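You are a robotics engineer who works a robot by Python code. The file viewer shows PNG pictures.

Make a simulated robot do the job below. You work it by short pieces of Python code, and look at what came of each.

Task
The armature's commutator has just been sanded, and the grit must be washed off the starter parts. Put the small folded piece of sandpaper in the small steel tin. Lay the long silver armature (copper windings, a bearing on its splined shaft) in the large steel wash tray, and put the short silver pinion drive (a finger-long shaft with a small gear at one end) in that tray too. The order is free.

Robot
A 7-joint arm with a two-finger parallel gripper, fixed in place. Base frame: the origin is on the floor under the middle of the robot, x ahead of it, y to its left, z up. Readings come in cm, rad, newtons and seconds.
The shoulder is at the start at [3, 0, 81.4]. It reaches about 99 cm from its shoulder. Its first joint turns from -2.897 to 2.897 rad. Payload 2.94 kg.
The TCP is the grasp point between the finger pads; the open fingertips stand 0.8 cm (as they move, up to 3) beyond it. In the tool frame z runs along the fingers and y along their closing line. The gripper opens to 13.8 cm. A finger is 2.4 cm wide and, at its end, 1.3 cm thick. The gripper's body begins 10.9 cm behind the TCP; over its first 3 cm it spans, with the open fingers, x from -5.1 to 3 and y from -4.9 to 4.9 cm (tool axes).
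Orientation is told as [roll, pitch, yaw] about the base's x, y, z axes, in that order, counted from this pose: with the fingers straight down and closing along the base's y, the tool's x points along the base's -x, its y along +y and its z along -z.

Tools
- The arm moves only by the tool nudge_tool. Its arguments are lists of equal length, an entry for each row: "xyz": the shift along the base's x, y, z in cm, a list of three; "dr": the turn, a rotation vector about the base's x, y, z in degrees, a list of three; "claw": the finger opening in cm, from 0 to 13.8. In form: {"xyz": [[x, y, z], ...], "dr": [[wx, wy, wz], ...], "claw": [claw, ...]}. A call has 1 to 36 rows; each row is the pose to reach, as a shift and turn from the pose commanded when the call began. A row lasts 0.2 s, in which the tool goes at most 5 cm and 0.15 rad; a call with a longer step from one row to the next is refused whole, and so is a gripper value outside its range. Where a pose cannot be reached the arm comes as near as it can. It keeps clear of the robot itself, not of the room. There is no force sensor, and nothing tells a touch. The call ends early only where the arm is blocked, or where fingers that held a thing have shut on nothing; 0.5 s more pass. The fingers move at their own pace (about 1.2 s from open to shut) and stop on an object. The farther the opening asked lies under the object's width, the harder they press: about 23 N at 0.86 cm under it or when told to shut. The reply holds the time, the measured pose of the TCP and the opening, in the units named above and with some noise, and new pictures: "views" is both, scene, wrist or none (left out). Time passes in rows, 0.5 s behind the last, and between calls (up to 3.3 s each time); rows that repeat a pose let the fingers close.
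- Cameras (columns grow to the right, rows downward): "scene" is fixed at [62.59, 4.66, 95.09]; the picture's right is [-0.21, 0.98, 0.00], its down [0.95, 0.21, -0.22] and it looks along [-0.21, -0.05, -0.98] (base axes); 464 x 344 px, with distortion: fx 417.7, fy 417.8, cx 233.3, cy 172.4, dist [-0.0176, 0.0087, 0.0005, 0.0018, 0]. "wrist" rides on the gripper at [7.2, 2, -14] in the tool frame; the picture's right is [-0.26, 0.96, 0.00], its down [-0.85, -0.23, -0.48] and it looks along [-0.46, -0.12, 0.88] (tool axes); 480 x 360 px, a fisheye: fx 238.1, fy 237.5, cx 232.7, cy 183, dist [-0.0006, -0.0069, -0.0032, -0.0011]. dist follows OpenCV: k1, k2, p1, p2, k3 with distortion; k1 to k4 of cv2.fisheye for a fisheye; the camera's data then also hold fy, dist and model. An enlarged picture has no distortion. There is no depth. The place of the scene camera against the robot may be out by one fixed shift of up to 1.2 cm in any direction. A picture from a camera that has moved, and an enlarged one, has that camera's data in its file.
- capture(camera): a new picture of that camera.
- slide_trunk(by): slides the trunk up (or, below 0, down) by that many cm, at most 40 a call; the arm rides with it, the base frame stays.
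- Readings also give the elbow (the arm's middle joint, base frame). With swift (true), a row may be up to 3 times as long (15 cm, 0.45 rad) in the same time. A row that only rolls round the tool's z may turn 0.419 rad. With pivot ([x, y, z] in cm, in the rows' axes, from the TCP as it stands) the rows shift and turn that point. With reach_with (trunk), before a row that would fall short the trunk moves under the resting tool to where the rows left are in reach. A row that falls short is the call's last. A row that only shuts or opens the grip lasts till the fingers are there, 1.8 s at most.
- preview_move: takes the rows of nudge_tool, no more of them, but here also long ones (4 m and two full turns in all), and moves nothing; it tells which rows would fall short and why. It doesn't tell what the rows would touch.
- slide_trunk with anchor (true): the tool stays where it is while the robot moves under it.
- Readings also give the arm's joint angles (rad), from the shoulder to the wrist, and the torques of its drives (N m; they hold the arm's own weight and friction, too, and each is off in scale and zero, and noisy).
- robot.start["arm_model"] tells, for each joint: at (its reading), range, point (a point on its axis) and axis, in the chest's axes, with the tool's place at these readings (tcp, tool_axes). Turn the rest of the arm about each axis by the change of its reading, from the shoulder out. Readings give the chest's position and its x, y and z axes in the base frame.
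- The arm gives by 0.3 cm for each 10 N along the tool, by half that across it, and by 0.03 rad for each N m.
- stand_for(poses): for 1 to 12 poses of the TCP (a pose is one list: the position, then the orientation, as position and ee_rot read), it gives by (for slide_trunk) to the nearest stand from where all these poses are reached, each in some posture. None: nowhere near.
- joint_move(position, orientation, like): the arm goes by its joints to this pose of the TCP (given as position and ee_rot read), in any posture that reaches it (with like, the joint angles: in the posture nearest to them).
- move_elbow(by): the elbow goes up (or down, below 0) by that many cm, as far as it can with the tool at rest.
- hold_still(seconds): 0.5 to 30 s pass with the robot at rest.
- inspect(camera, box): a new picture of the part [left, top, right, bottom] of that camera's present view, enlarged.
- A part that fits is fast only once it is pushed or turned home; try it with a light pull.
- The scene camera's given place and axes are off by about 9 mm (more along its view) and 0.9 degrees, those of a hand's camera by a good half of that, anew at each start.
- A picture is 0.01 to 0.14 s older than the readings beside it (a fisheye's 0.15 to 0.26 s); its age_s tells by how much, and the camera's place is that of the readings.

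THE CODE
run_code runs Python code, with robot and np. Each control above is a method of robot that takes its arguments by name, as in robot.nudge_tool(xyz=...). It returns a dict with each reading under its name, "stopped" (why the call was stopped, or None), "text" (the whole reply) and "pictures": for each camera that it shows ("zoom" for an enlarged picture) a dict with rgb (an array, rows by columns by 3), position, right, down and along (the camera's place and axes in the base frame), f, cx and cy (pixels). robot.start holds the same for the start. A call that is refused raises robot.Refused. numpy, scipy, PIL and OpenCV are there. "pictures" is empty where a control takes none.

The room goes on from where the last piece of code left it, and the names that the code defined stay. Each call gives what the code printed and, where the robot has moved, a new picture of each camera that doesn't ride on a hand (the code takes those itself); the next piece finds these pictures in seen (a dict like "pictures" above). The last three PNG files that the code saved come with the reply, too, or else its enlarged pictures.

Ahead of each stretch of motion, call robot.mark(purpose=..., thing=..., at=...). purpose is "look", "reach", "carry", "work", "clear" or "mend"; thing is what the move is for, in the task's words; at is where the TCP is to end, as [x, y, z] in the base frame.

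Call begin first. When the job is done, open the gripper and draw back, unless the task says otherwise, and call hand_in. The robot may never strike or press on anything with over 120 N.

Request:
begin()

```text
The code runs in /workdir/runs/start0.
t: 0.0
position: [53.1, 7.79, 34.19]
ee_rot: [0.0, 0.001, -0.002]
gripper_width: 13.81
joint angles: [0.072, 1.194, 0.3, 1.593, -0.668, 0.459, 0.658]
joint torques: [1.45, -18.03, 2.9, -0.65, -0.12, 0.0, 0.15]
elbow: [37.61, -1.38, 91.42]
trunk travel left (down, up): [-3.4, 41.9]
chest position: [-0.06, -0.05, 81.45]
chest axes: [[1.0, -0.0002, 0.0], [0.0002, 1.0, 0.0], [0.0, 0.0, 1.0]]
at 0 s; pictures: scene
```

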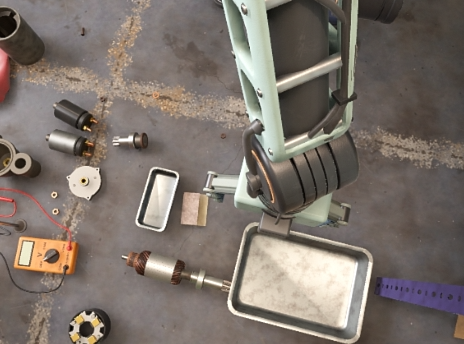

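```python
from PIL import Image
import cv2
print({k:v for k,v in robot.start.items() if k not in('pictures',)})
s=robot.capture(camera='scene'); w=robot.capture(camera='wrist')
for r in (s,w):
    for k,p in r['pictures'].items(): print(k,{a:b for a,b in p.items() if a!='rgb'})
S0=s['pictures']['scene']; W0=w['pictures']['wrist']
Image.fromarray(S0['rgb']).resize((1392,1032),Image.LANCZOS).save('s.png')
Image.fromarray(W0['rgb']).resize((1440,1080),Image.LANCZOS).save('w.png')
```

```text
{'stopped': None, 'text': 't: 0.0\nposition: [53.1, 7.79, 34.19]\nee_rot: [0.0, 0.001, -0.002]\ngripper_width: 13.81\njoint angles: [0.072, 1.194, 0.3, 1.593, -0.668, 0.459, 0.658]\njoint torques: [1.45, -18.03, 2.9, -0.65, -0.12, 0.0, 0.15]\nelbow: [37.61, -1.38, 91.42]\ntrunk travel left (down, up): [-3.4, 41.9]\nchest position: [-0.06, -0.05, 81.45]\nchest axes: [[1.0, -0.0002, 0.0], [0.0002, 1.0, 0.0], [0.0, 0.0, 1.0]]', 't': 0.0, 'position': [53.1, 7.79, 34.19], 'ee_rot': [0.0, 0.001, -0.002], 'gripper_width': 13.81, 'joint angles': [0.072, 1.194, 0.3, 1.593, -0.668, 0.459, 0.658], 'joint torques': [1.45, -18.03, 2.9, -0.65, -0.12, 0.0, 0.15], 'elbow': [37.61, -1.38, 91.42], 'trunk travel left (down, up)': [-3.4, 41.9], 'chest position': [-0.06, -0.05, 81.45], 'chest axes': [[1.0, -0.0002, 0.0], [0.0002, 1.0, 0.0], [0.0, 0.0, 1.0]], 'arm_model': {'at': [0.07173, 1.19346, 0.29967, 1.59366, -0.66846, 0.45902, 0.65781], 'range': [[-2.86234, 2.86234], [-1.46608, 2.05949], [-2.56563, 2.56563], [0.03491, 2.56563], [-2.86234, 2.86234], [-2.00713, 2.00713], [-3.00197, 3.00197]], 'point': [[3.0, 0.0, -14.0], [3.0, 0.0, 0.0], [13.01, -0.72, 3.98], [37.66, -1.48, 10.22], [44.78, 1.35, 1.37], [53.13, 7.79, -19.96], [53.14, 7.79, -26.96]], 'axis': [[0.0, 0.0, -1.0], [0.0716, 0.9974, 0.0], [0.9273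, -0.0666, 0.3684], [-0.04, 0.9608, 0.2744], [0.3508, 0.2707, -0.8965], [-0.6113, 0.7914, -0.0003], [0.0002, -0.0002, -1.0]], 'slides': [False, False, False, False, False, False, False], 'tcp': [53.14, 7.79, -47.16], 'tool_axes': [[-1.0, 0.0001, -0.0002], [0.0001, 1.0, -0.0002], [0.0002, -0.0002, -1.0]]}}
scene {'position': array([62.59,  4.66, 95.09]), 'right': array([-0.2136,  0.9769,  0.    ]), 'down': array([ 0.9538,  0.2086, -0.2163]), 'along': array([-0.2113, -0.0462, -0.9763]), 'f': 417.7, 'cx': 233.3, 'cy': 172.4, 'fy': 417.8, 'dist': array([-0.0176,  0.0087,  0.0005,  0.0018,  0.    ]), 'model': 'radial', 'age_s': 0.034}
wrist {'position': array([45.86,  9.88, 48.19]), 'right': array([2.622e-01, 9.650e-01, 5.000e-04]), 'down': array([ 0.8478, -0.2306,  0.4775]), 'along': array([ 0.4609, -0.1248, -0.8786]), 'f': 238.1, 'cx': 232.7, 'cy': 183.0, 'fy': 237.5, 'dist': array([-0.0006, -0.0069, -0.0032, -0.0011]), 'model': 'fisheye', 'age_s': 0.203}
at 0 s; pictures: s.png, w.png
```

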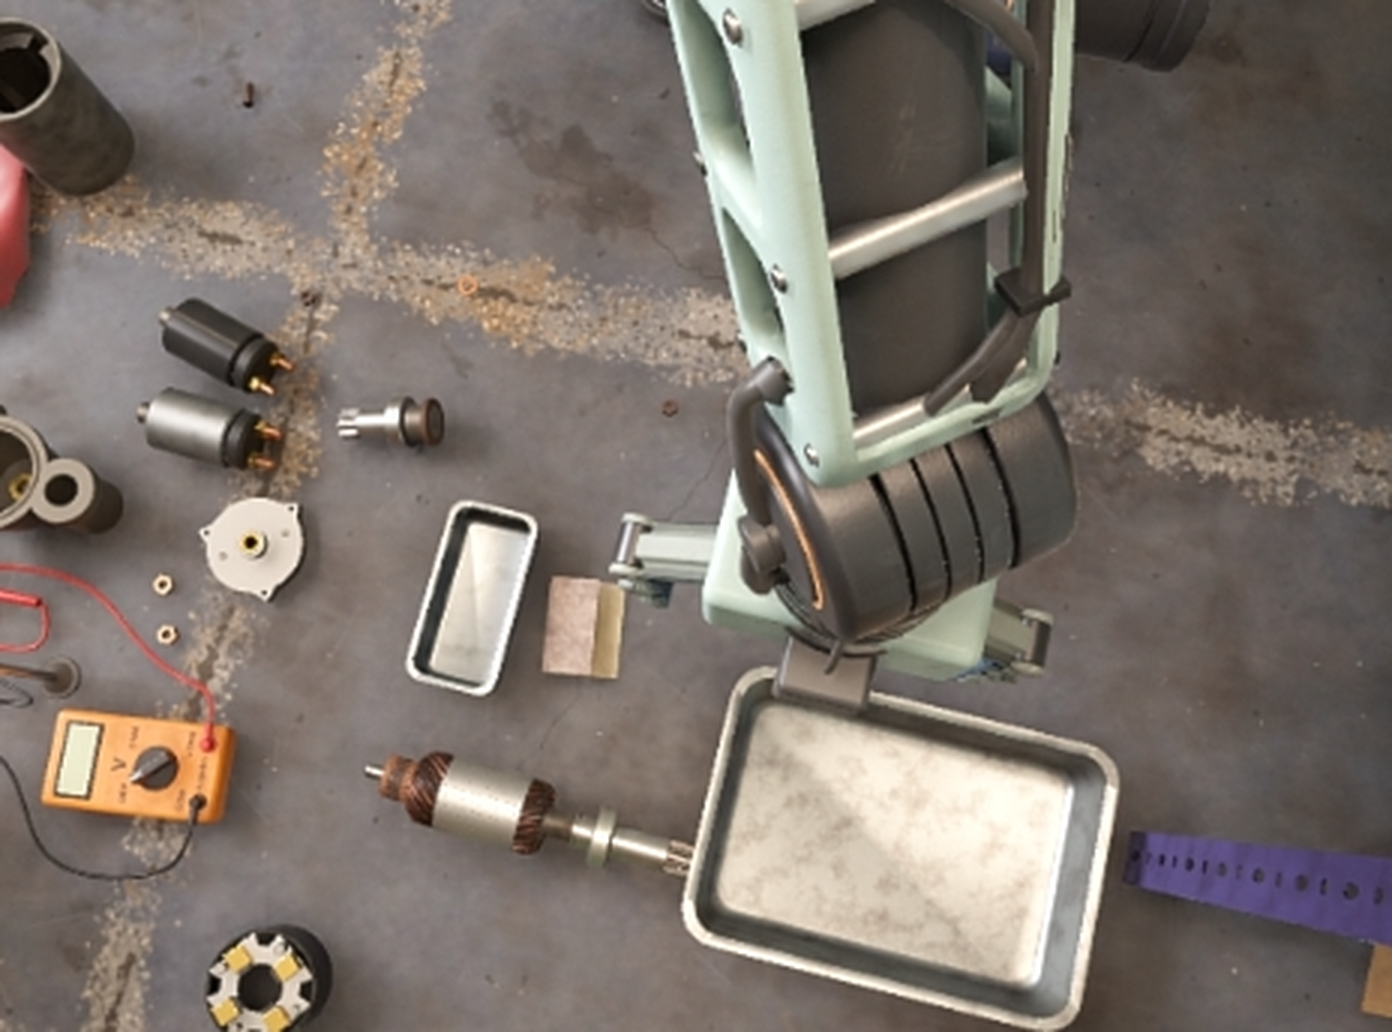

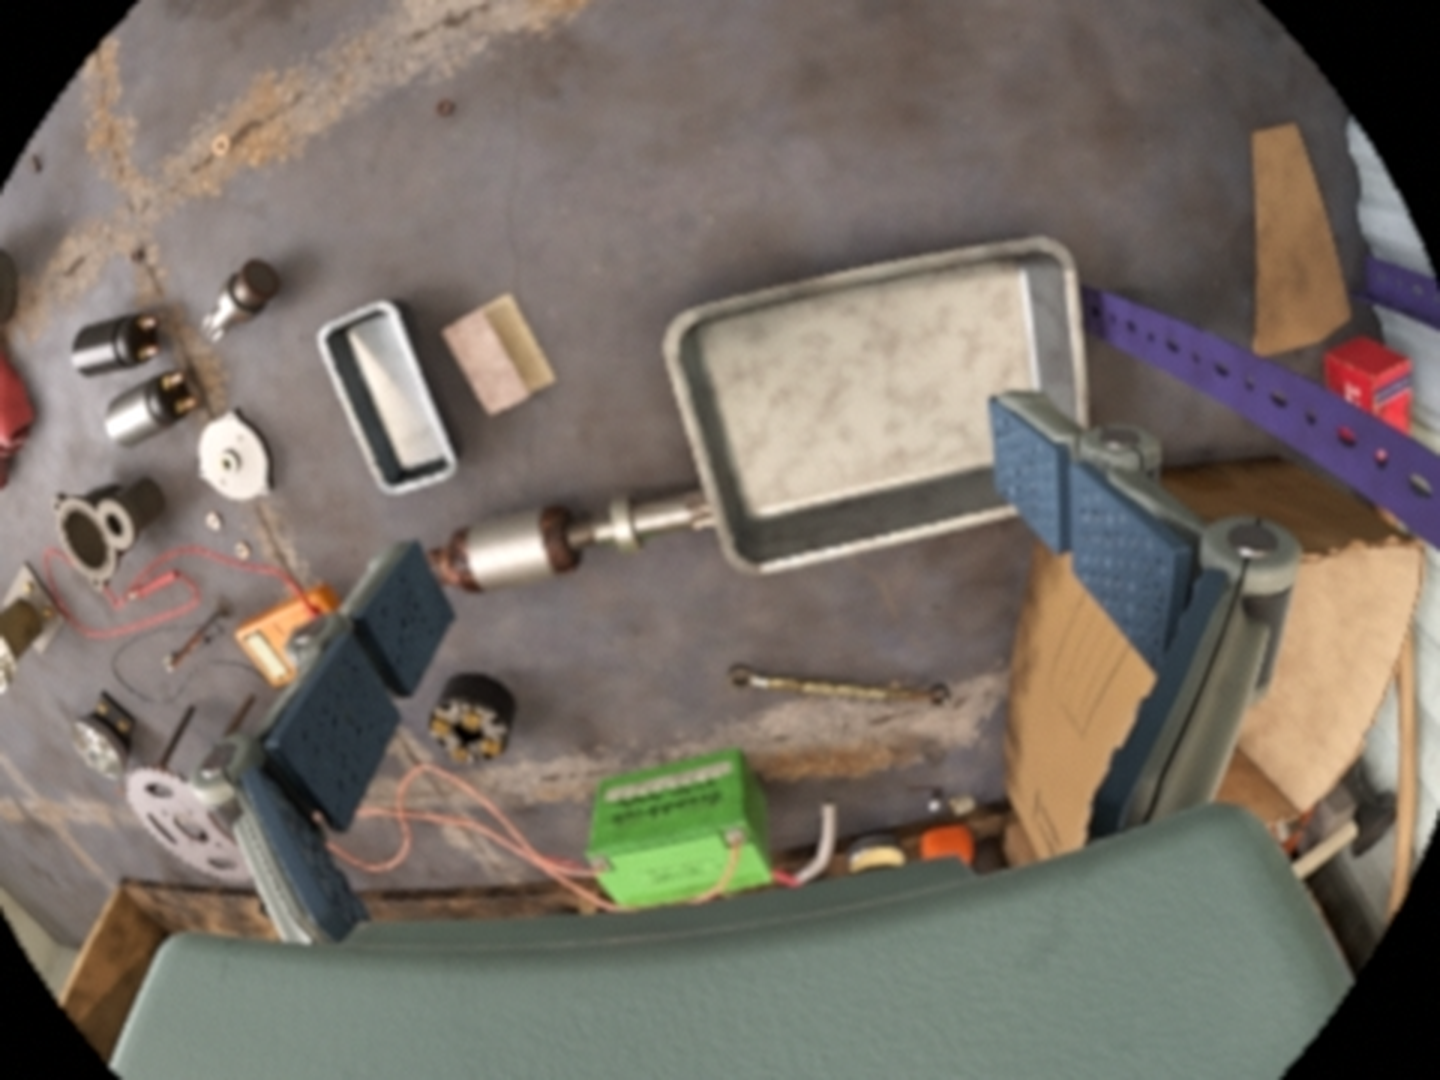

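```python
Z={}
def zoom(cam,box,name):
    r=robot.inspect(camera=cam,box=box); p=r['pictures']['zoom']; Z[name]=p
    print(name,p['rgb'].shape,{a:b for a,b in p.items() if a!='rgb'})
    im=Image.fromarray(p['rgb']); im=im.resize((im.width*2,im.height*2),Image.LANCZOS); im.save(name+'.png'); return p
zoom('scene',[128,158,228,238],'z_tin');zoom('scene',[96,116,164,166],'z_pin');zoom('scene',[115,225,245,315],'z_arm')
```

```text
z_tin (348, 464, 3) {'position': array([62.59,  4.66, 95.09]), 'right': array([-0.2136,  0.9769,  0.    ]), 'down': array([ 0.9538,  0.2086, -0.2163]), 'along': array([-0.2113, -0.0462, -0.9763]), 'f': 1815.2, 'cx': 472.8, 'cy': 62.5, 'age_s': 0.034}
z_pin (348, 464, 3) {'position': array([62.59,  4.66, 95.09]), 'right': array([-0.2136,  0.9769,  0.    ]), 'down': array([ 0.9538,  0.2086, -0.2163]), 'along': array([-0.2113, -0.0462, -0.9763]), 'f': 2830.4, 'cx': 934.0, 'cy': 387.5, 'age_s': 0.034}
z_arm (348, 464, 3) {'position': array([62.59,  4.66, 95.09]), 'right': array([-0.2136,  0.9769,  0.    ]), 'down': array([ 0.9538,  0.2086, -0.2163]), 'along': array([-0.2113, -0.0462, -0.9763]), 'f': 1483.8, 'cx': 422.4, 'cy': -173.6, 'age_s': 0.034}
at 0 s; pictures: z_tin.png, z_pin.png, z_arm.png
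```

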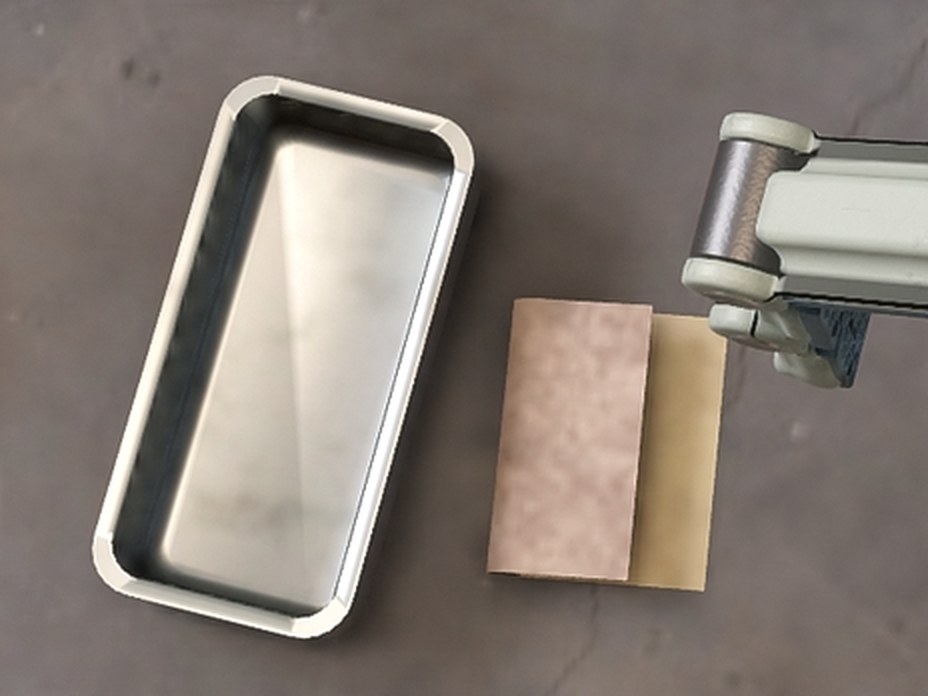

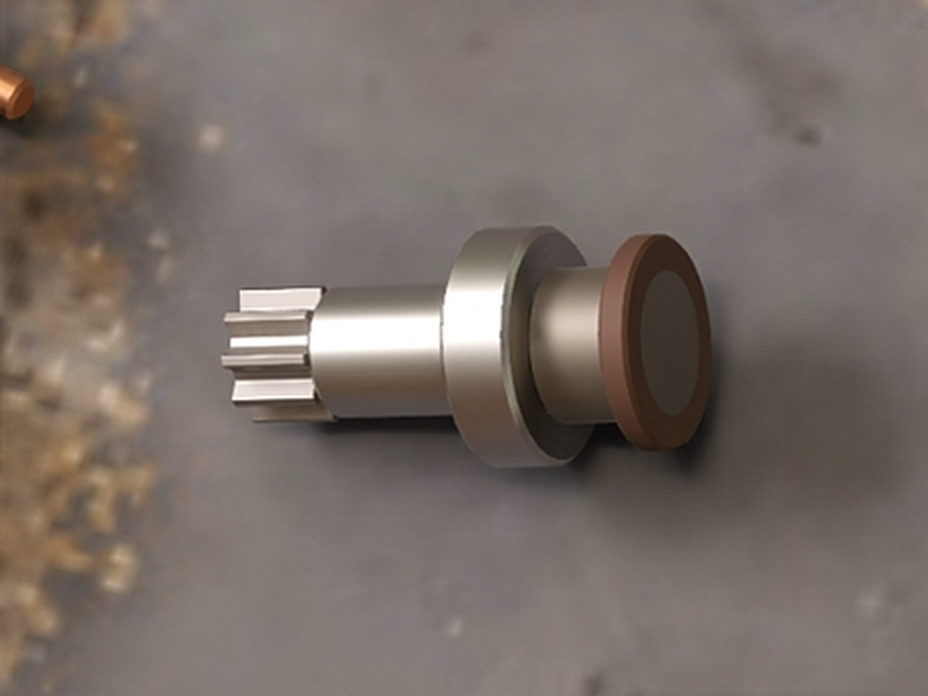

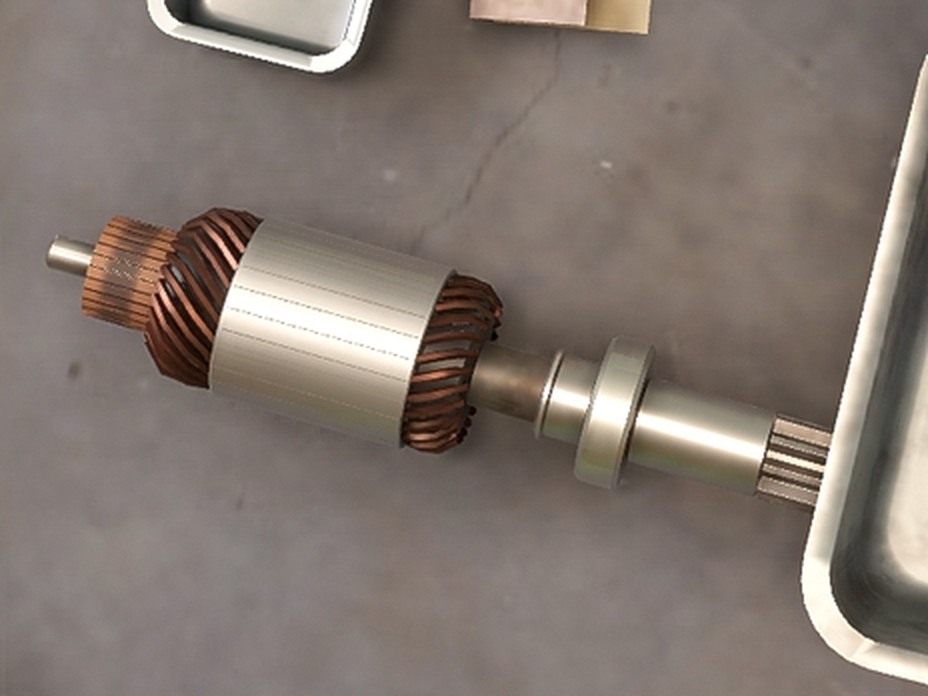

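```python
zoom('wrist',[96,85,206,170],'w_tin');zoom('wrist',[135,130,265,220],'w_arm');zoom('wrist',[210,70,380,200],'w_tray')
```

```text
w_tin (480, 480, 3) {'position': array([45.86,  9.88, 48.19]), 'right': array([2.622e-01, 9.650e-01, 5.000e-04]), 'down': array([ 0.8478, -0.2306,  0.4775]), 'along': array([ 0.4609, -0.1248, -0.8786]), 'f': 822.4, 'cx': 572.5, 'cy': 468.2, 'age_s': 0.203}
w_arm (480, 480, 3) {'position': array([45.86,  9.88, 48.19]), 'right': array([2.622e-01, 9.650e-01, 5.000e-04]), 'down': array([ 0.8478, -0.2306,  0.4775]), 'along': array([ 0.4609, -0.1248, -0.8786]), 'f': 824.7, 'cx': 365.4, 'cy': 270.4, 'age_s': 0.203}
w_tray (480, 480, 3) {'position': array([45.86,  9.88, 48.19]), 'right': array([2.622e-01, 9.650e-01, 5.000e-04]), 'down': array([ 0.8478, -0.2306,  0.4775]), 'along': array([ 0.4609, -0.1248, -0.8786]), 'f': 537.4, 'cx': 55.7, 'cy': 380.8, 'age_s': 0.203}
at 0 s; pictures: w_tin.png, w_arm.png, w_tray.png
```

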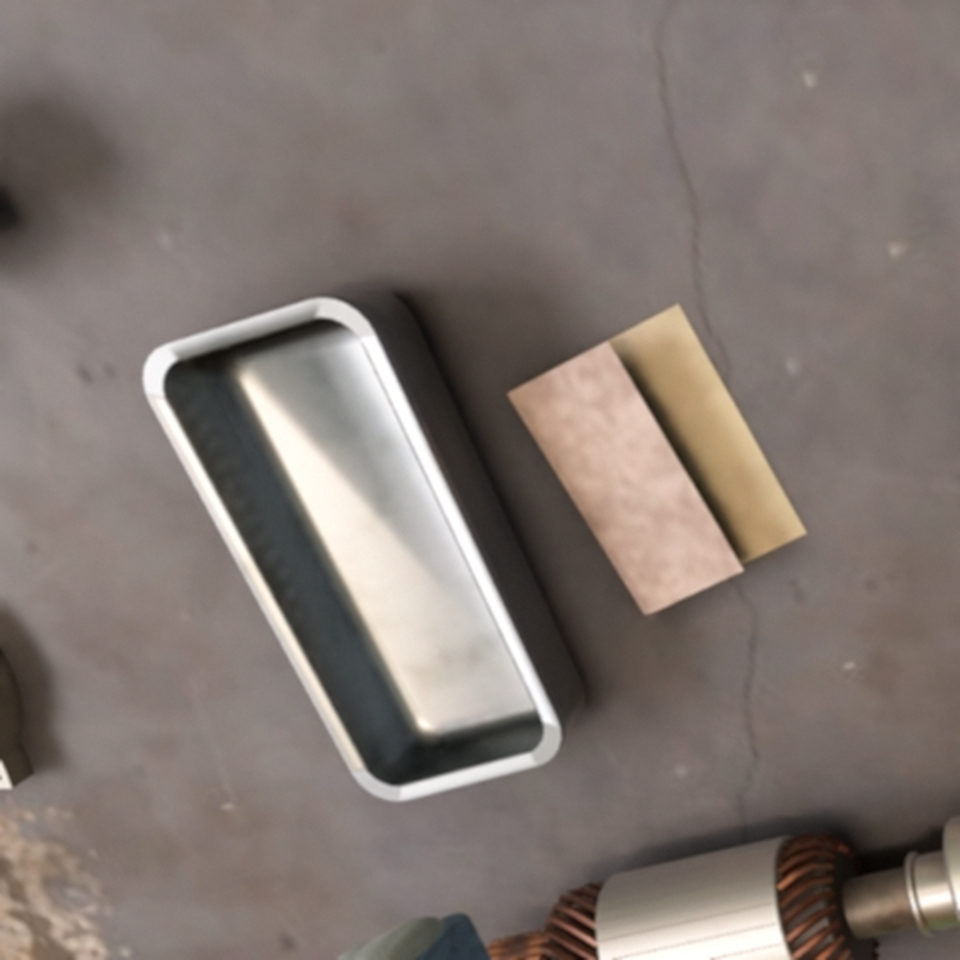

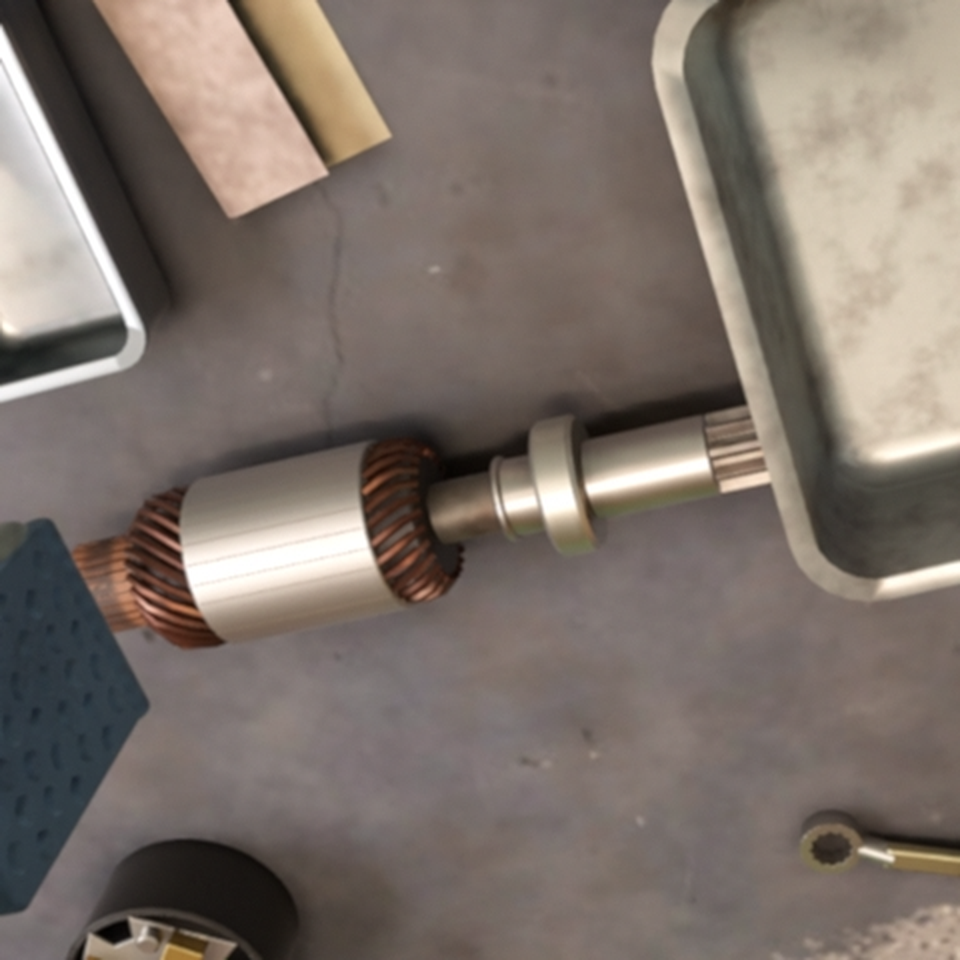

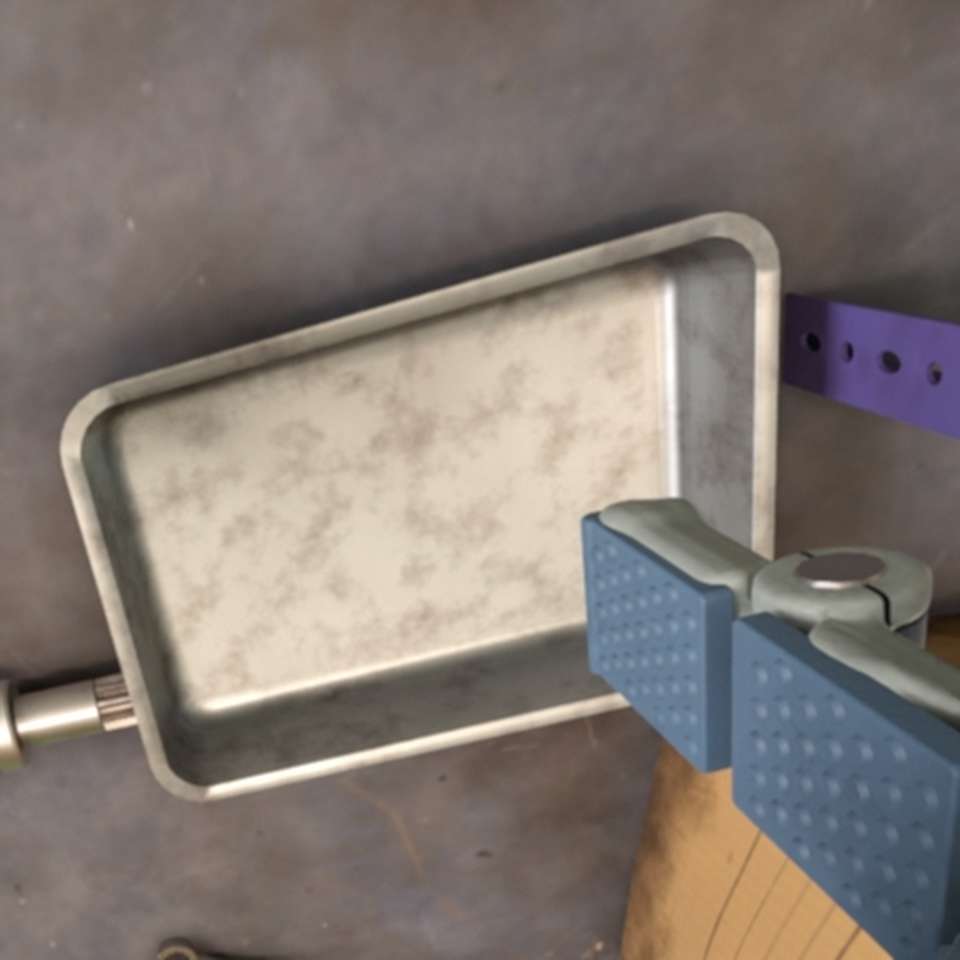

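```python
zoom('scene',[215,213,390,344],'z_tray');zoom('wrist',[50,75,115,125],'w_pin');zoom('wrist',[135,92,200,142],'w_sand')
```

```text
z_tray (348, 464, 3) {'position': array([62.59,  4.66, 95.09]), 'right': array([-0.2136,  0.9769,  0.    ]), 'down': array([ 0.9538,  0.2086, -0.2163]), 'along': array([-0.2113, -0.0462, -0.9763]), 'f': 1105.1, 'cx': 48.6, 'cy': -107.3, 'age_s': 0.034}
w_pin (480, 480, 3) {'position': array([45.86,  9.88, 48.19]), 'right': array([2.622e-01, 9.650e-01, 5.000e-04]), 'down': array([ 0.8478, -0.2306,  0.4775]), 'along': array([ 0.4609, -0.1248, -0.8786]), 'f': 909.4, 'cx': 982.0, 'cy': 654.7, 'age_s': 0.203}
w_sand (480, 480, 3) {'position': array([45.86,  9.88, 48.19]), 'right': array([2.622e-01, 9.650e-01, 5.000e-04]), 'down': array([ 0.8478, -0.2306,  0.4775]), 'along': array([ 0.4609, -0.1248, -0.8786]), 'f': 1497.3, 'cx': 689.2, 'cy': 692.5, 'age_s': 0.203}
at 0 s; pictures: z_tray.png, w_pin.png, w_sand.png
```

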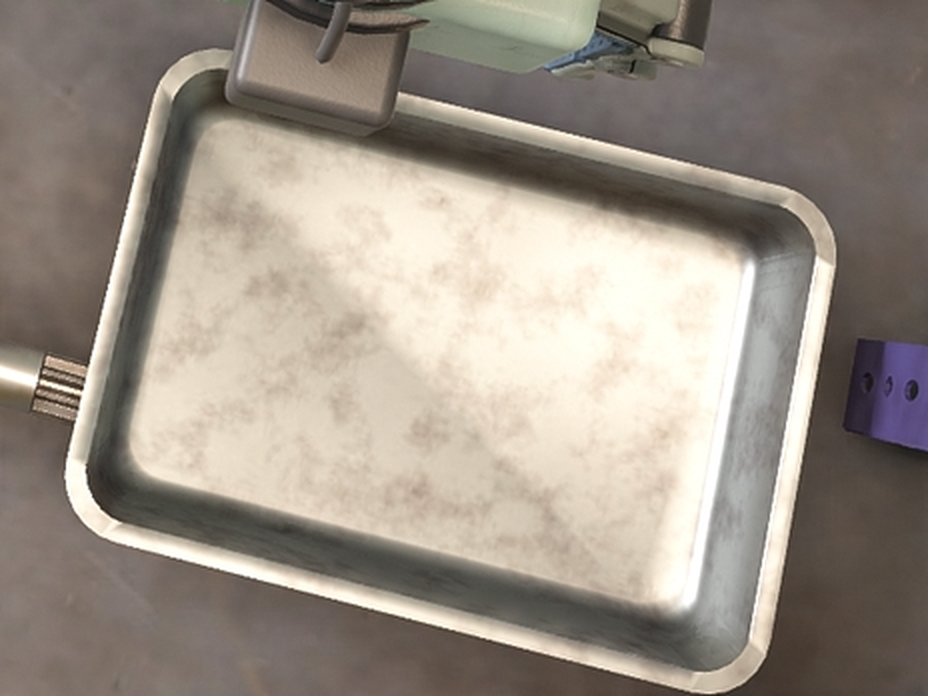

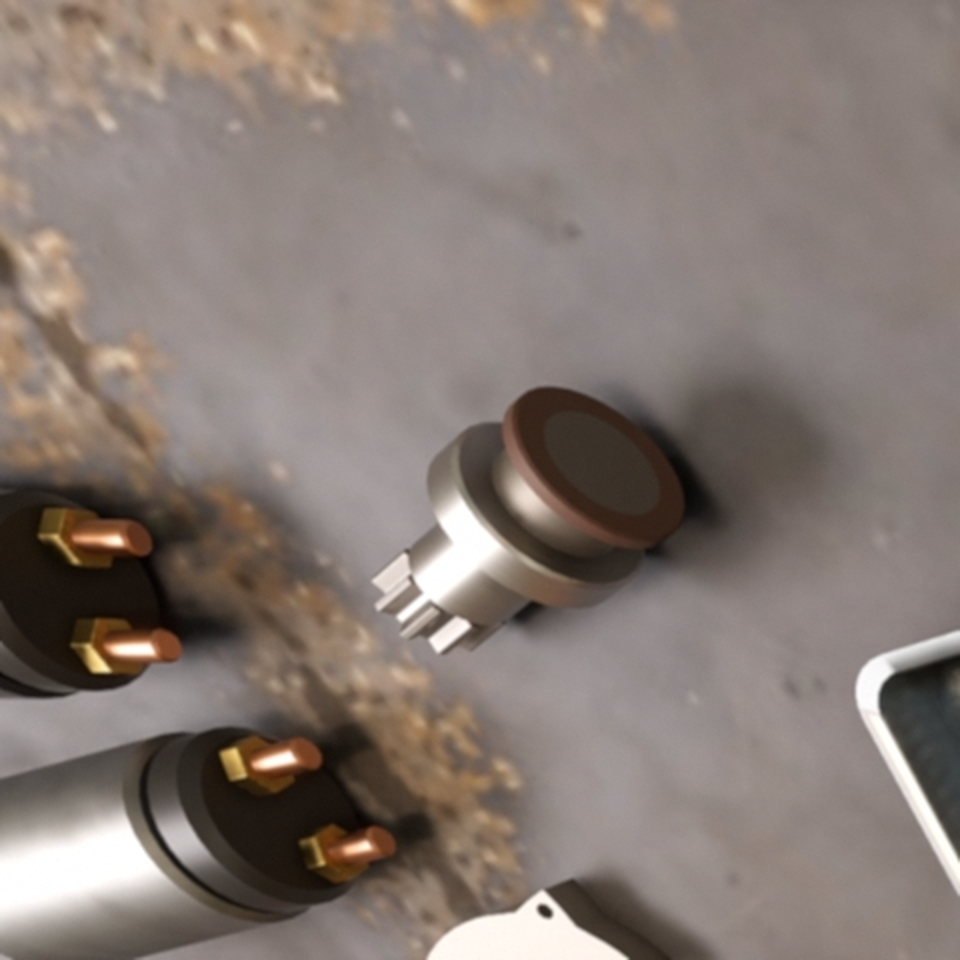

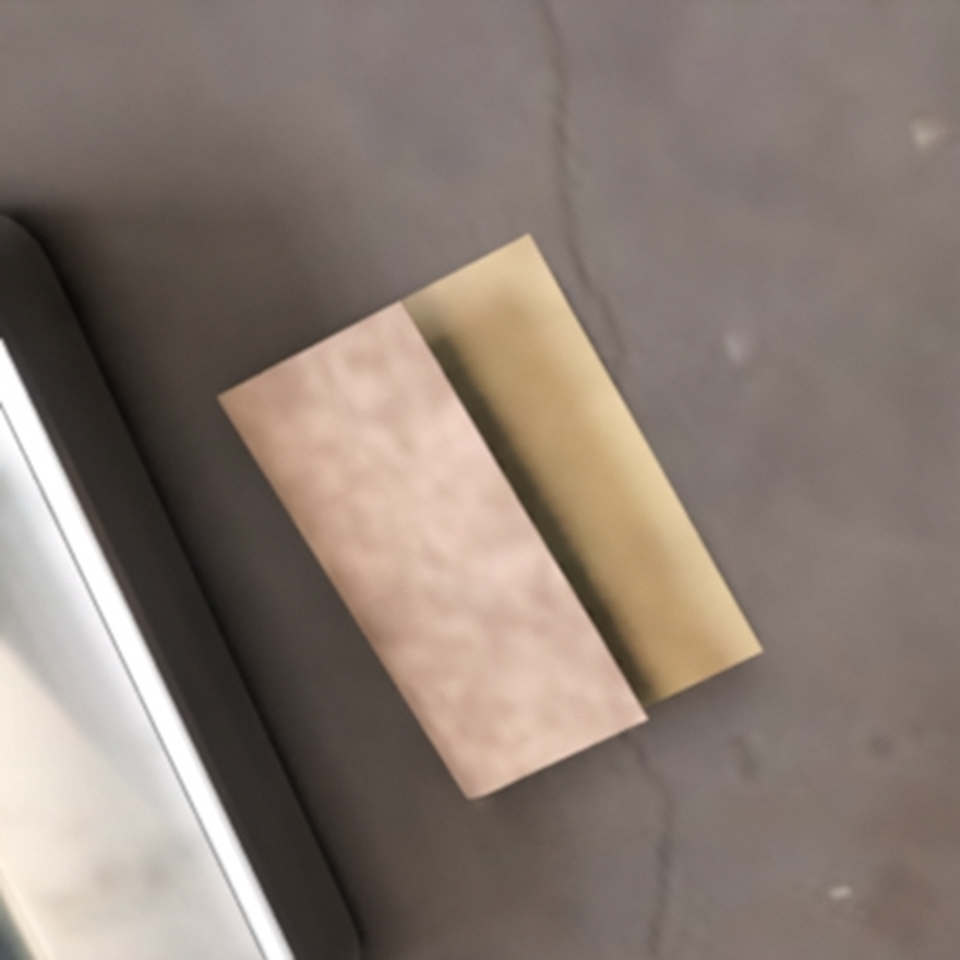

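```python
np.set_printoptions(precision=2,suppress=True,linewidth=150)
def ray(n,u,v,sc=2):
    p=Z[n] if isinstance(n,str) else n
    u=(u+.5)/sc-.5; v=(v+.5)/sc-.5
    if p.get('model')=='fisheye':
        K=np.array([[p['f'],0,p['cx']],[0,p['fy'],p['cy']],[0,0,1]]);x,y=cv2.fisheye.undistortPoints(np.array([[[u,v]]],float),K,np.array(p['dist']))[0,0]
    elif p.get('model')=='radial':
        K=np.array([[p['f'],0,p['cx']],[0,p['fy'],p['cy']],[0,0,1]]);x,y=cv2.undistortPoints(np.array([[[u,v]]],float),K,np.array(p['dist']))[0,0]
    else: x=(u-p['cx'])/p['f'];y=(v-p['cy'])/p['f']
    d=p['along']+x*p['right']+y*p['down']; return np.array(p['position'],float),d/np.linalg.norm(d)
def onz(n,u,v,z=0,sc=2):
    o,d=ray(n,u,v,sc); return o+d*(z-o[2])/d[2]
def tri(*obs):
    A=np.zeros((3,3));b=np.zeros(3);R=[ray(*o) for o in obs]
    for o,d in R:
        M=np.eye(3)-np.outer(d,d);A+=M;b+=M@o
    X=np.linalg.solve(A,b); return X,round(max(np.linalg.norm(np.cross(X-o,d)) for o,d in R),2)
pairs={'sand fold near':(('z_tin',514,299),('w_sand',218,398)),
'sand fold far':(('z_tin',488,571),('w_sand',470,800)),
'flap near':(('z_tin',652,305),('w_sand',402,301)),
'flap far':(('z_tin',628,580),('w_sand',648,718)),
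'base far':(('z_tin',705,591),('w_sand',763,651)),
'base near':(('z_tin',727,317),('w_sand',529,233)),
'speck1':(('z_arm',606,164),('w_arm',434,269)),
'speck2':(('z_arm',390,175),('w_arm',265,374)),
'speck3':(('z_pin',808,135),('w_pin',572,231)),
'speck4':(('z_pin',210,135),('w_pin',279,469)),
'pin end':(('z_pin',669,343),('w_pin',602,462)),
'speck5':(('z_tin',797,431),('w_sand',737,346)),
}
for k,(a,b) in pairs.items(): print(k,tri(a,b),onz(*a),onz(*b))
```

```text
sand fold near (array([49.34, -9.79,  0.46]), np.float64(0.27)) [ 49.07 -10.04   0.  ] [49.57 -9.78  0.  ]
sand fold far (array([56.38, -8.77,  0.07]), np.float64(0.26)) [56.21 -8.98  0.  ] [56.55 -8.59  0.  ]
flap near (array([48.78, -6.14,  1.3 ]), np.float64(0.19)) [48.44 -6.42  0.  ] [48.99 -6.44  0.  ]
flap far (array([55.8 , -5.15,  0.67]), np.float64(0.16)) [55.66 -5.36  0.  ] [56.03 -5.23  0.  ]
base far (array([55.53, -3.27, -0.53]), np.float64(0.12)) [55.5  -3.33  0.  ] [55.49 -3.03  0.  ]
base near (array([48.47, -4.27,  0.13]), np.float64(0.17)) [48.33 -4.4   0.  ] [48.59 -4.18  0.  ]
speck1 (array([59.83, -3.64, -0.97]), np.float64(0.16)) [59.78 -3.7   0.  ] [59.63 -3.24  0.  ]
speck2 (array([ 61.71, -10.25,  -1.12]), np.float64(0.26)) [ 61.57 -10.28   0.  ] [61.49 -9.57  0.  ]
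speck3 (array([ 35.29, -20.39,   0.14]), np.float64(0.54)) [ 34.7 -20.6   0. ] [ 35.79 -20.26   0.  ]
speck4 (array([ 37.5 , -30.86,  -0.51]), np.float64(0.68)) [ 36.95 -30.91   0.  ] [ 38.23 -30.1    0.  ]
pin end (array([ 39.97, -21.16,   2.35]), np.float64(0.48)) [ 38.92 -22.01   0.  ] [ 40.14 -22.5    0.  ]
speck5 (array([50.93, -1.86, -0.23]), np.float64(0.09)) [50.9  -1.92  0.  ] [50.95 -1.73  0.  ]
at 0 s; pictures: none, as the robot has not moved
```

```python
from scipy.spatial.transform import Rotation as Rot
from scipy.optimize import least_squares
def zq(cam,box):
    r=robot.inspect(camera=cam,box=box); return r['pictures']['zoom']
def tiles(cam,xs,ys,w,h):
    out=[]
    for x in xs:
        for y in ys:
            try: out.append(zq(cam,[x,y,x+w,y+h]))
            except robot.Refused as e: print('ref',x,y,e)
    return out
TS0=tiles('scene',range(0,400,75),range(40,290,60),88,66)
TW0=tiles('wrist',range(40,340,70),range(20,240,70),84,84)
def axes(p): return np.array([p['right'],p['down'],p['along']],float)
def ortho(T,x0,x1,y0,y1,z=0,res=20,pose=None):
    xs=x0+(np.arange(int((x1-x0)*res))+0.0)/res; ys=y0+(np.arange(int((y1-y0)*res))+0.0)/res
    X,Y=np.meshgrid(xs,ys,indexing='ij'); P=np.stack([X,Y,np.full_like(X,z)],-1)
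    acc=np.zeros(X.shape+(3,));ws=np.zeros(X.shape)
    for p in T:
        o,A=(np.array(p['position']),axes(p)) if pose is None else pose
        c=(P-o)@A.T; u=(c[...,0]/c[...,2]*p['f']+p['cx']).astype('f4'); v=(c[...,1]/c[...,2]*p['f']+p['cy']).astype('f4')
        h,w=p['rgb'].shape[:2]
        wt=np.clip(np.minimum(np.minimum(u,w-1-u),np.minimum(v,h-1-v)),0,40)*(c[...,2]>0)
        if wt.max()==0: continue
        acc+=cv2.remap(p['rgb'],u,v,cv2.INTER_CUBIC)*wt[...,None]; ws+=wt
    return (acc/np.maximum(ws,1e-6)[...,None]).clip(0,255).astype('u1')
a=ortho(TS0,20,85,-45,40,0,16); b=ortho(TW0,20,85,-45,40,0,16)
Image.fromarray(a).save('a.png');Image.fromarray(b).save('b.png')
r=robot.capture(camera='wrist'); print(r['text'])
```

```text
ref 0 280 346 is not a number from 0 to 344
ref 75 280 346 is not a number from 0 to 344
ref 150 280 346 is not a number from 0 to 344
ref 225 280 346 is not a number from 0 to 344
ref 300 280 346 is not a number from 0 to 344
ref 375 280 346 is not a number from 0 to 344
taken
at 0 s; pictures: a.png, b.png
```

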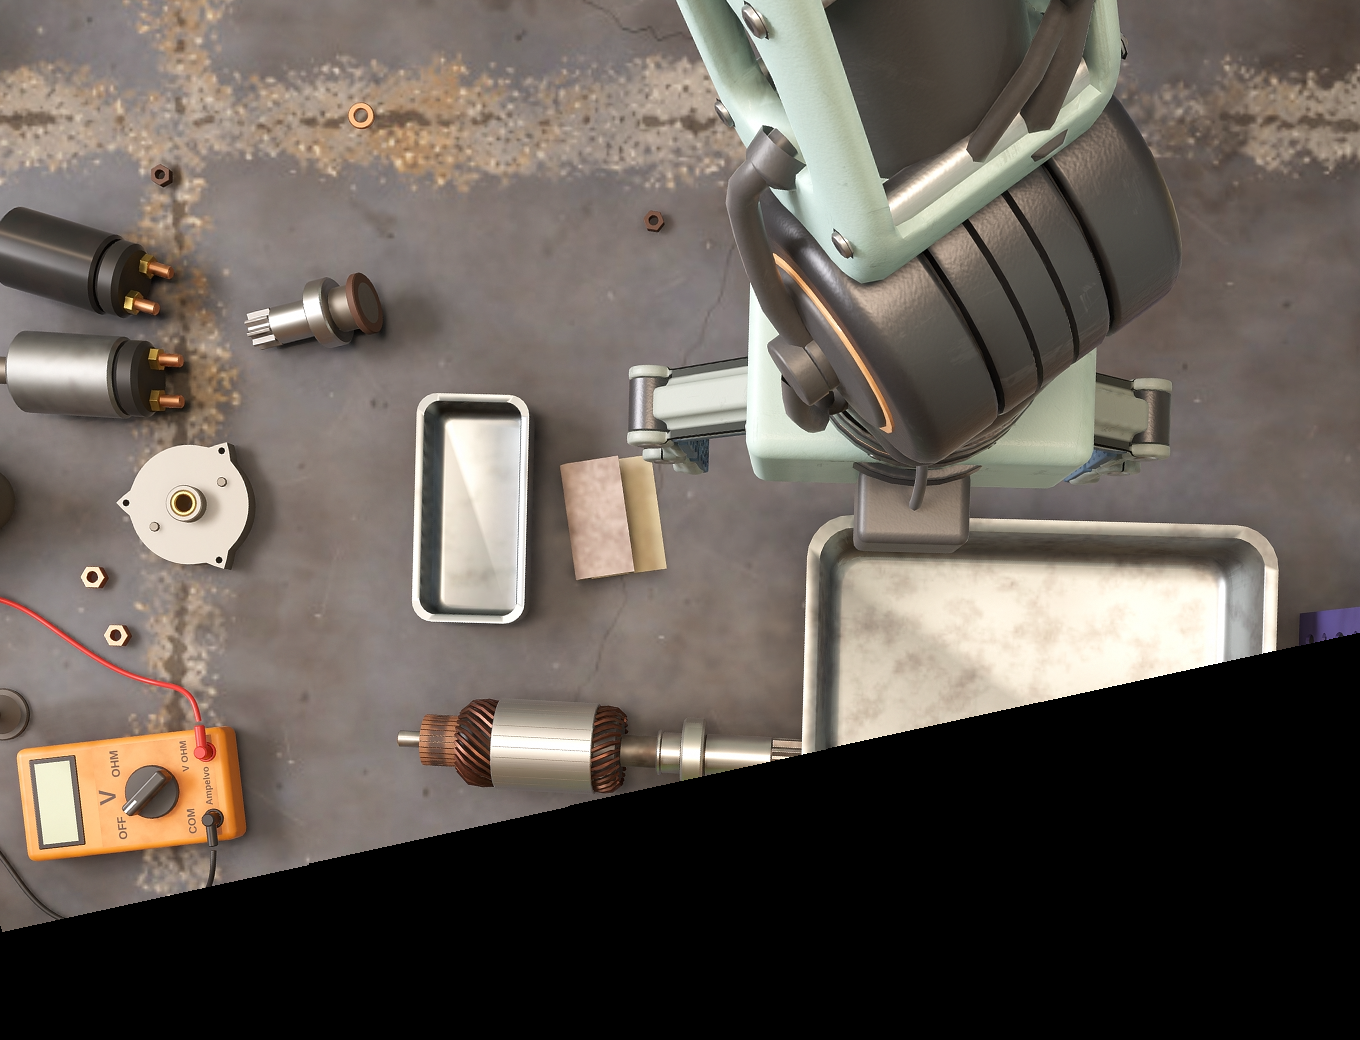

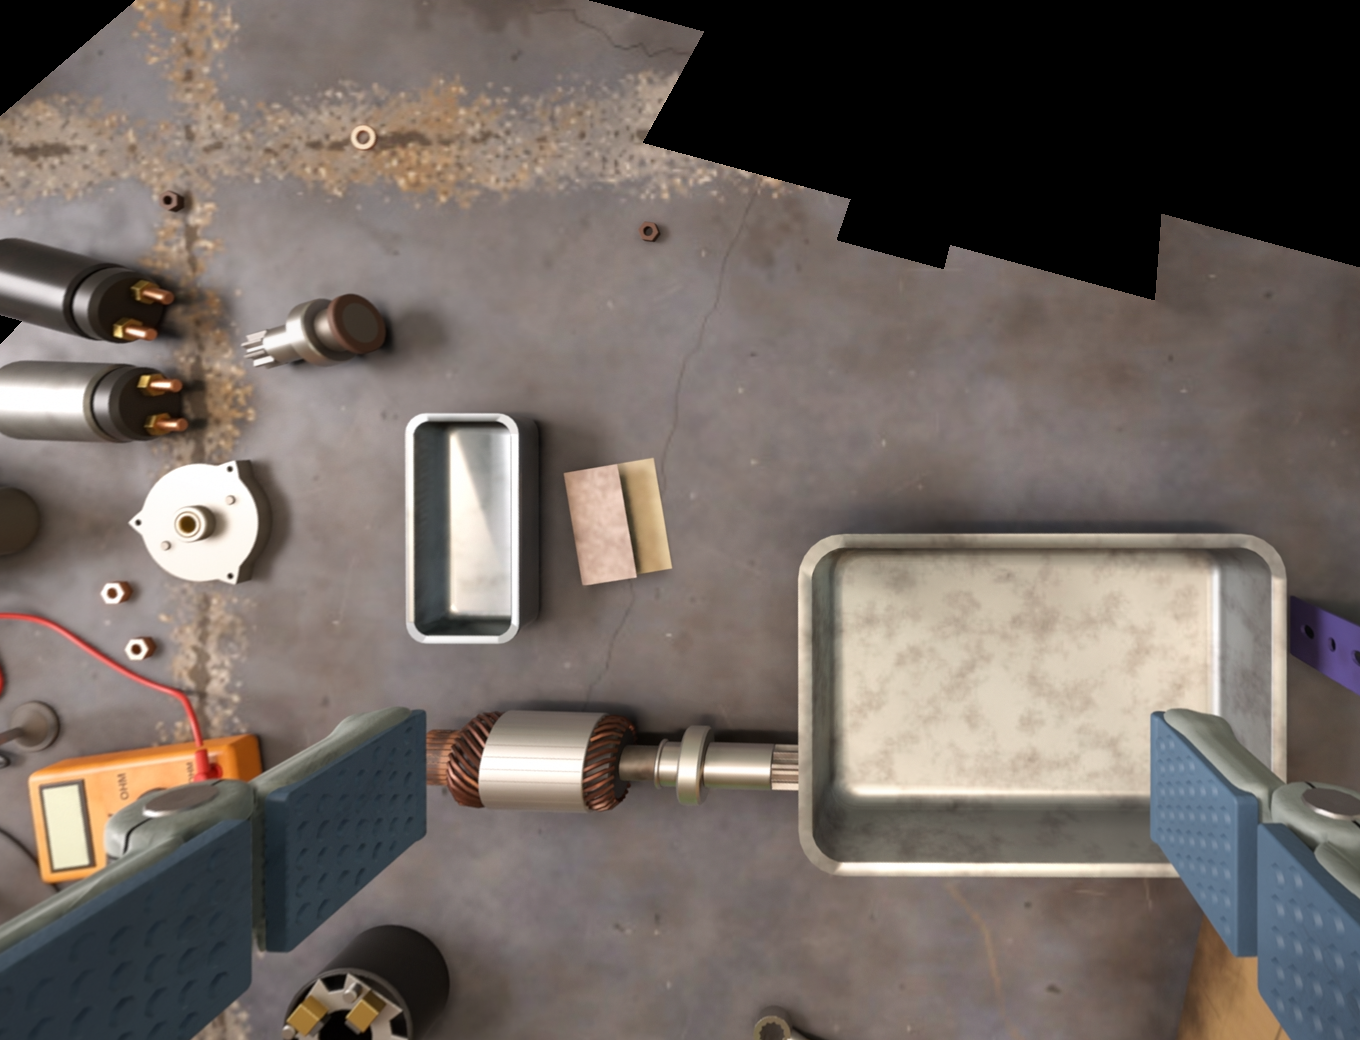

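```python
TS0+=tiles('scene',range(0,400,75),[278],88,66)
RT0=np.diag([-1.,1,-1])
def toolR(rpy): return Rot.from_euler('xyz',rpy).as_matrix()@RT0
def orth(A):
    U,_,V=np.linalg.svd(A); return U@V
views=[dict(T=TS0,kind='s'),dict(T=TW0,kind='w')]
def vpose(i,x):
    v=views[i]; o=np.mean([p['position'] for p in v['T']],0); A=orth(np.mean([axes(p) for p in v['T']],0))
    return corr(o,A,v['kind'],x,i)
def corr(o,A,kind,x,i=None):
    d=x[:6] if kind=='s' else x[6:12]
    o=o+A.T@d[:3]; A=Rot.from_rotvec(d[3:6]).as_matrix()@A
    if kind=='w' and i is not None and len(x)>=12+6*i:
        e=x[6+6*i:12+6*i]; o=o+e[:3]; A=Rot.from_rotvec(e[3:]).as_matrix()@A
    return o,A
def hp(im):
    g=cv2.cvtColor(im,cv2.COLOR_RGB2GRAY).astype('f4'); g=np.log(g+10)
    return cv2.GaussianBlur(g,(0,0),1.5)-cv2.GaussianBlur(g,(0,0),7)
def match(i,j,x,box=(20,90,-45,40),res=16,h=24,sr=40,th=0.7):
    pi,pj=vpose(i,x),vpose(j,x)
    a=ortho(views[i]['T'],*box,0,res,pi); b=ortho(views[j]['T'],*box,0,res,pj); ga,gb=hp(a),hp(b); out=[]
    for r in range(h+sr,ga.shape[0]-h-sr,30):
        for c in range(h+sr,ga.shape[1]-h-sr,30):
            t=ga[r-h:r+h+1,c-h:c+h+1]
            if a[r-h-10:r+h+11,c-h-10:c+h+11].max(2).min()<45 or t.std()>0.11 or t.std()<0.002: continue
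            m=cv2.matchTemplate(gb[r-h-sr:r+h+sr+1,c-h-sr:c+h+sr+1],t,cv2.TM_CCOEFF_NORMED)
            _,mx,_,(u,v)=cv2.minMaxLoc(m)
            if mx<th or min(u,v)==0 or max(u,v)==2*sr: continue
            du=.5*(m[v,u-1]-m[v,u+1])/(m[v,u-1]-2*mx+m[v,u+1]); dv=.5*(m[v-1,u]-m[v+1,u])/(m[v-1,u]-2*mx+m[v+1,u])
            P=np.array([box[0]+r/res,box[2]+c/res,0]); Q=P+np.array([v+dv-sr,u+du-sr,0])/res
            if any(x0<P[0]<x1 and y0<P[1]<y1 for x0,x1,y0,y1 in EXC): continue
            out.append(np.r_[pi[1]@(P-pi[0]),pj[1]@(Q-pj[0]),P[:2]])
    return np.array(out)
EXC=[(50,77,3,37),(43,61,-21,-10),(47,58,-11,-2),(62,72,-22,6),(35,44,-31,-19),(46,58,-39,-27),(30,49,-50,-32),(63,78,-50,-27),(75,90,-30,-14)]
def flo(pose,c):
    d=c@pose[1]; return (pose[0]+d*(-pose[0][2]/d[:,2])[:,None])[:,:2]
M={}
extra=[]
def solve(x0):
    n=6+6*len(views); x0=np.r_[x0,np.zeros(n-len(x0))]
    sig=np.r_[[.8,.8,1.0],[.01]*3,[.3]*3,[.006]*3,np.tile([.04]*3+[.0015]*3,len(views)-1)]
    def f(x,full=False):
        ps=[vpose(i,x) for i in range(len(views))]; R={k:(flo(ps[k[0]],m[:,:3])-flo(ps[k[1]],m[:,3:6])) for k,m in M.items() if len(m)}
        if full: return R
        rr=np.concatenate([r.ravel() for r in R.values()])/.04
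        rr=np.sign(rr)*np.sqrt(np.log1p(rr**2))
        return np.concatenate([rr,x/sig]+[e(x) for e in extra])
    s=least_squares(f,x0,x_scale=sig)
    for k,r in f(s.x,True).items(): print(k,len(r),'median',np.median(np.linalg.norm(r,axis=1)).round(3))
    C=np.sqrt(np.diag(np.linalg.inv(s.jac.T@s.jac)))
    print('scene',s.x[:3],np.degrees(s.x[3:6]),'wrist',s.x[6:9],np.degrees(s.x[9:12]),'sd',C[6:9],np.degrees(C[9:12]))
    return s.x
X=np.zeros(18); M[0,1]=match(0,1,X); X=solve(X); M[0,1]=match(0,1,X,sr=12); X=solve(X)
print(vpose(0,X),vpose(1,X))
ray0=ray
def ray(n,u,v,sc=2):
    p=dict(Z[n] if isinstance(n,str) else n)
    kind='s' if p['position'][2]>90 else 'w'
    idx=[i for i,w in enumerate(views) if np.linalg.norm(w['T'][0]['position']-p['position'])<.15]
    o,A=vpose(idx[-1],X) if idx else corr(np.array(p['position']),orth(axes(p)),kind,X)
    p.update(position=o,right=A[0],down=A[1],along=A[2]); return ray0(p,u,v,sc)
for k,(a,b) in pairs.items(): print(k,tri(a,b))
```

```text
(0, 1) 260 median 0.024
scene [ 0.39 -0.24  2.17] [0.24 0.63 1.08] wrist [-0.01  0.17 -0.13] [ 0.17  0.56 -0.17] sd [0.28 0.27 0.27] [0.09 0.17 0.26]
(0, 1) 285 median 0.01
scene [ 0.47 -0.45  2.02] [0.39 0.72 1.04] wrist [-0.01  0.23 -0.17] [ 0.21  0.59 -0.17] sd [0.28 0.27 0.27] [0.09 0.16 0.26]
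(array([61.64,  4.93, 93.22]), array([[-0.23,  0.97, -0.01],
       [ 0.95,  0.23, -0.21],
       [-0.2 , -0.06, -0.98]])) (array([45.97,  9.84, 48.45]), array([[ 0.27,  0.96, -0.01],
       [ 0.85, -0.23,  0.48],
       [ 0.46, -0.14, -0.88]]))
sand fold near (array([ 49.57, -10.24,   0.61]), np.float64(0.03))
sand fold far (array([56.5 , -9.05,  0.77]), np.float64(0.03))
flap near (array([48.98, -6.64,  1.3 ]), np.float64(0.02))
flap far (array([55.91, -5.48,  1.34]), np.float64(0.0))
base far (array([55.64, -3.64,  0.12]), np.float64(0.01))
base near (array([48.67, -4.82,  0.  ]), np.float64(0.04))
speck1 (array([59.84, -3.93,  0.01]), np.float64(0.0))
speck2 (array([ 61.72, -10.39,  -0.09]), np.float64(0.01))
speck3 (array([ 35.63, -20.97,   0.01]), np.float64(0.01))
speck4 (array([ 37.99, -31.1 ,  -0.09]), np.float64(0.01))
pin end (array([ 40.34, -21.55,   2.54]), np.float64(0.02))
speck5 (array([51.1 , -2.36, -0.07]), np.float64(0.01))
at 0 s; pictures: 061_zoom.png, 062_zoom.png, 063_zoom.png
```

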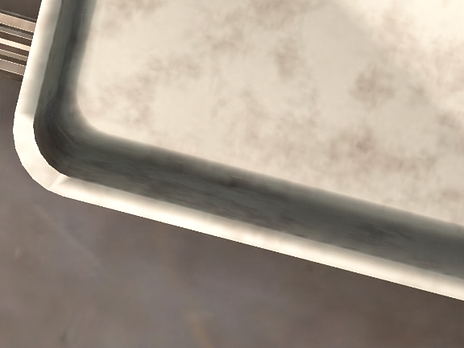

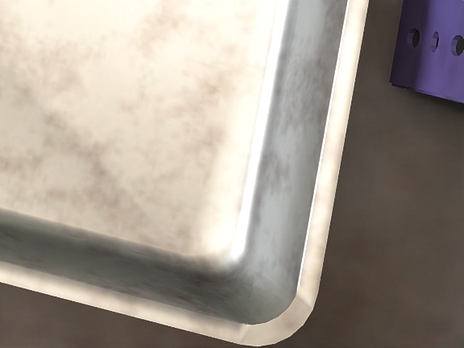

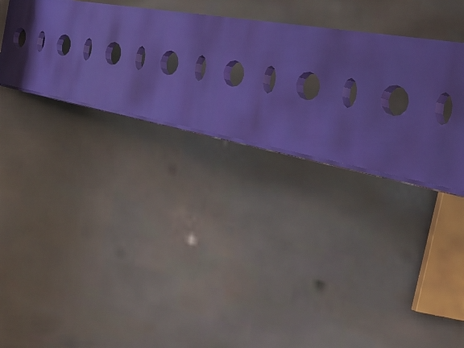

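```python
pp={'tin c1':(('z_tin',224,103),('w_tin',148,396)),
'tin c2':(('z_tin',473,172),('w_tin',378,336)),
'tin c3':(('z_tin',97,536),('w_tin',355,772)),
'tray c1':(('z_tray',833,263),('w_tray',780,269)),
'tray c2':(('z_tray',110,540),('w_tray',205,800)),
'tray c3':(('z_tray',68,460),('w_tray',153,772)),
}
for k,(a,b) in pp.items(): print(k,tri(a,b))
def grid(im,x0,y0,res,step=1):
    im=im.copy();ov=im.copy()
    for x in np.arange(np.ceil(x0),x0+im.shape[0]/res,step):
        r=int(round((x-x0)*res));cv2.line(ov,(0,r),(im.shape[1],r),(0,255,255),1)
    for y in np.arange(np.ceil(y0),y0+im.shape[1]/res,step):
        c=int(round((y-y0)*res));cv2.line(ov,(c,0),(c,im.shape[0]),(0,255,255),1)
    im=cv2.addWeighted(im,.75,ov,.25,0)
    for x in np.arange(np.ceil(x0),x0+im.shape[0]/res,step): cv2.putText(im,'%g'%x,(0,int((x-x0)*res)+4),0,.4,(255,255,0),1)
    for y in np.arange(np.ceil(y0),y0+im.shape[1]/res,step): cv2.putText(im,'%g'%y,(int((y-y0)*res)-10,10),0,.4,(255,255,0),1)
    return im
def show(ids,box,z,res,name,step=1,ax=1):
    Image.fromarray(np.concatenate([grid(ortho(views[i]['T'],*box,z,res,vpose(i,X)),box[0],box[2],res,step) for i in ids],ax)).save(name)
show([0,1],(43,61,-22,-9),3.3,50,'a.png')
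show([0,1],(50,76,3,37),5,22,'b.png',2)
show([0,1],(61,72,-22,9),2.7,45,'c.png',1,0)
```

```text
tin c1 (array([ 46.81, -18.2 ,   3.6 ]), np.float64(0.03))
tin c2 (array([ 47.08, -11.58,   3.61]), np.float64(0.04))
tin c3 (array([ 58.05, -18.32,   3.4 ]), np.float64(0.0))
tray c1 (array([55.29, 31.78,  5.94]), np.float64(0.01))
tray c2 (array([71.74,  6.94,  5.43]), np.float64(0.16))
tray c3 (array([69.27,  4.88,  6.05]), np.float64(0.02))
at 0 s; pictures: a.png, b.png, c.png
```

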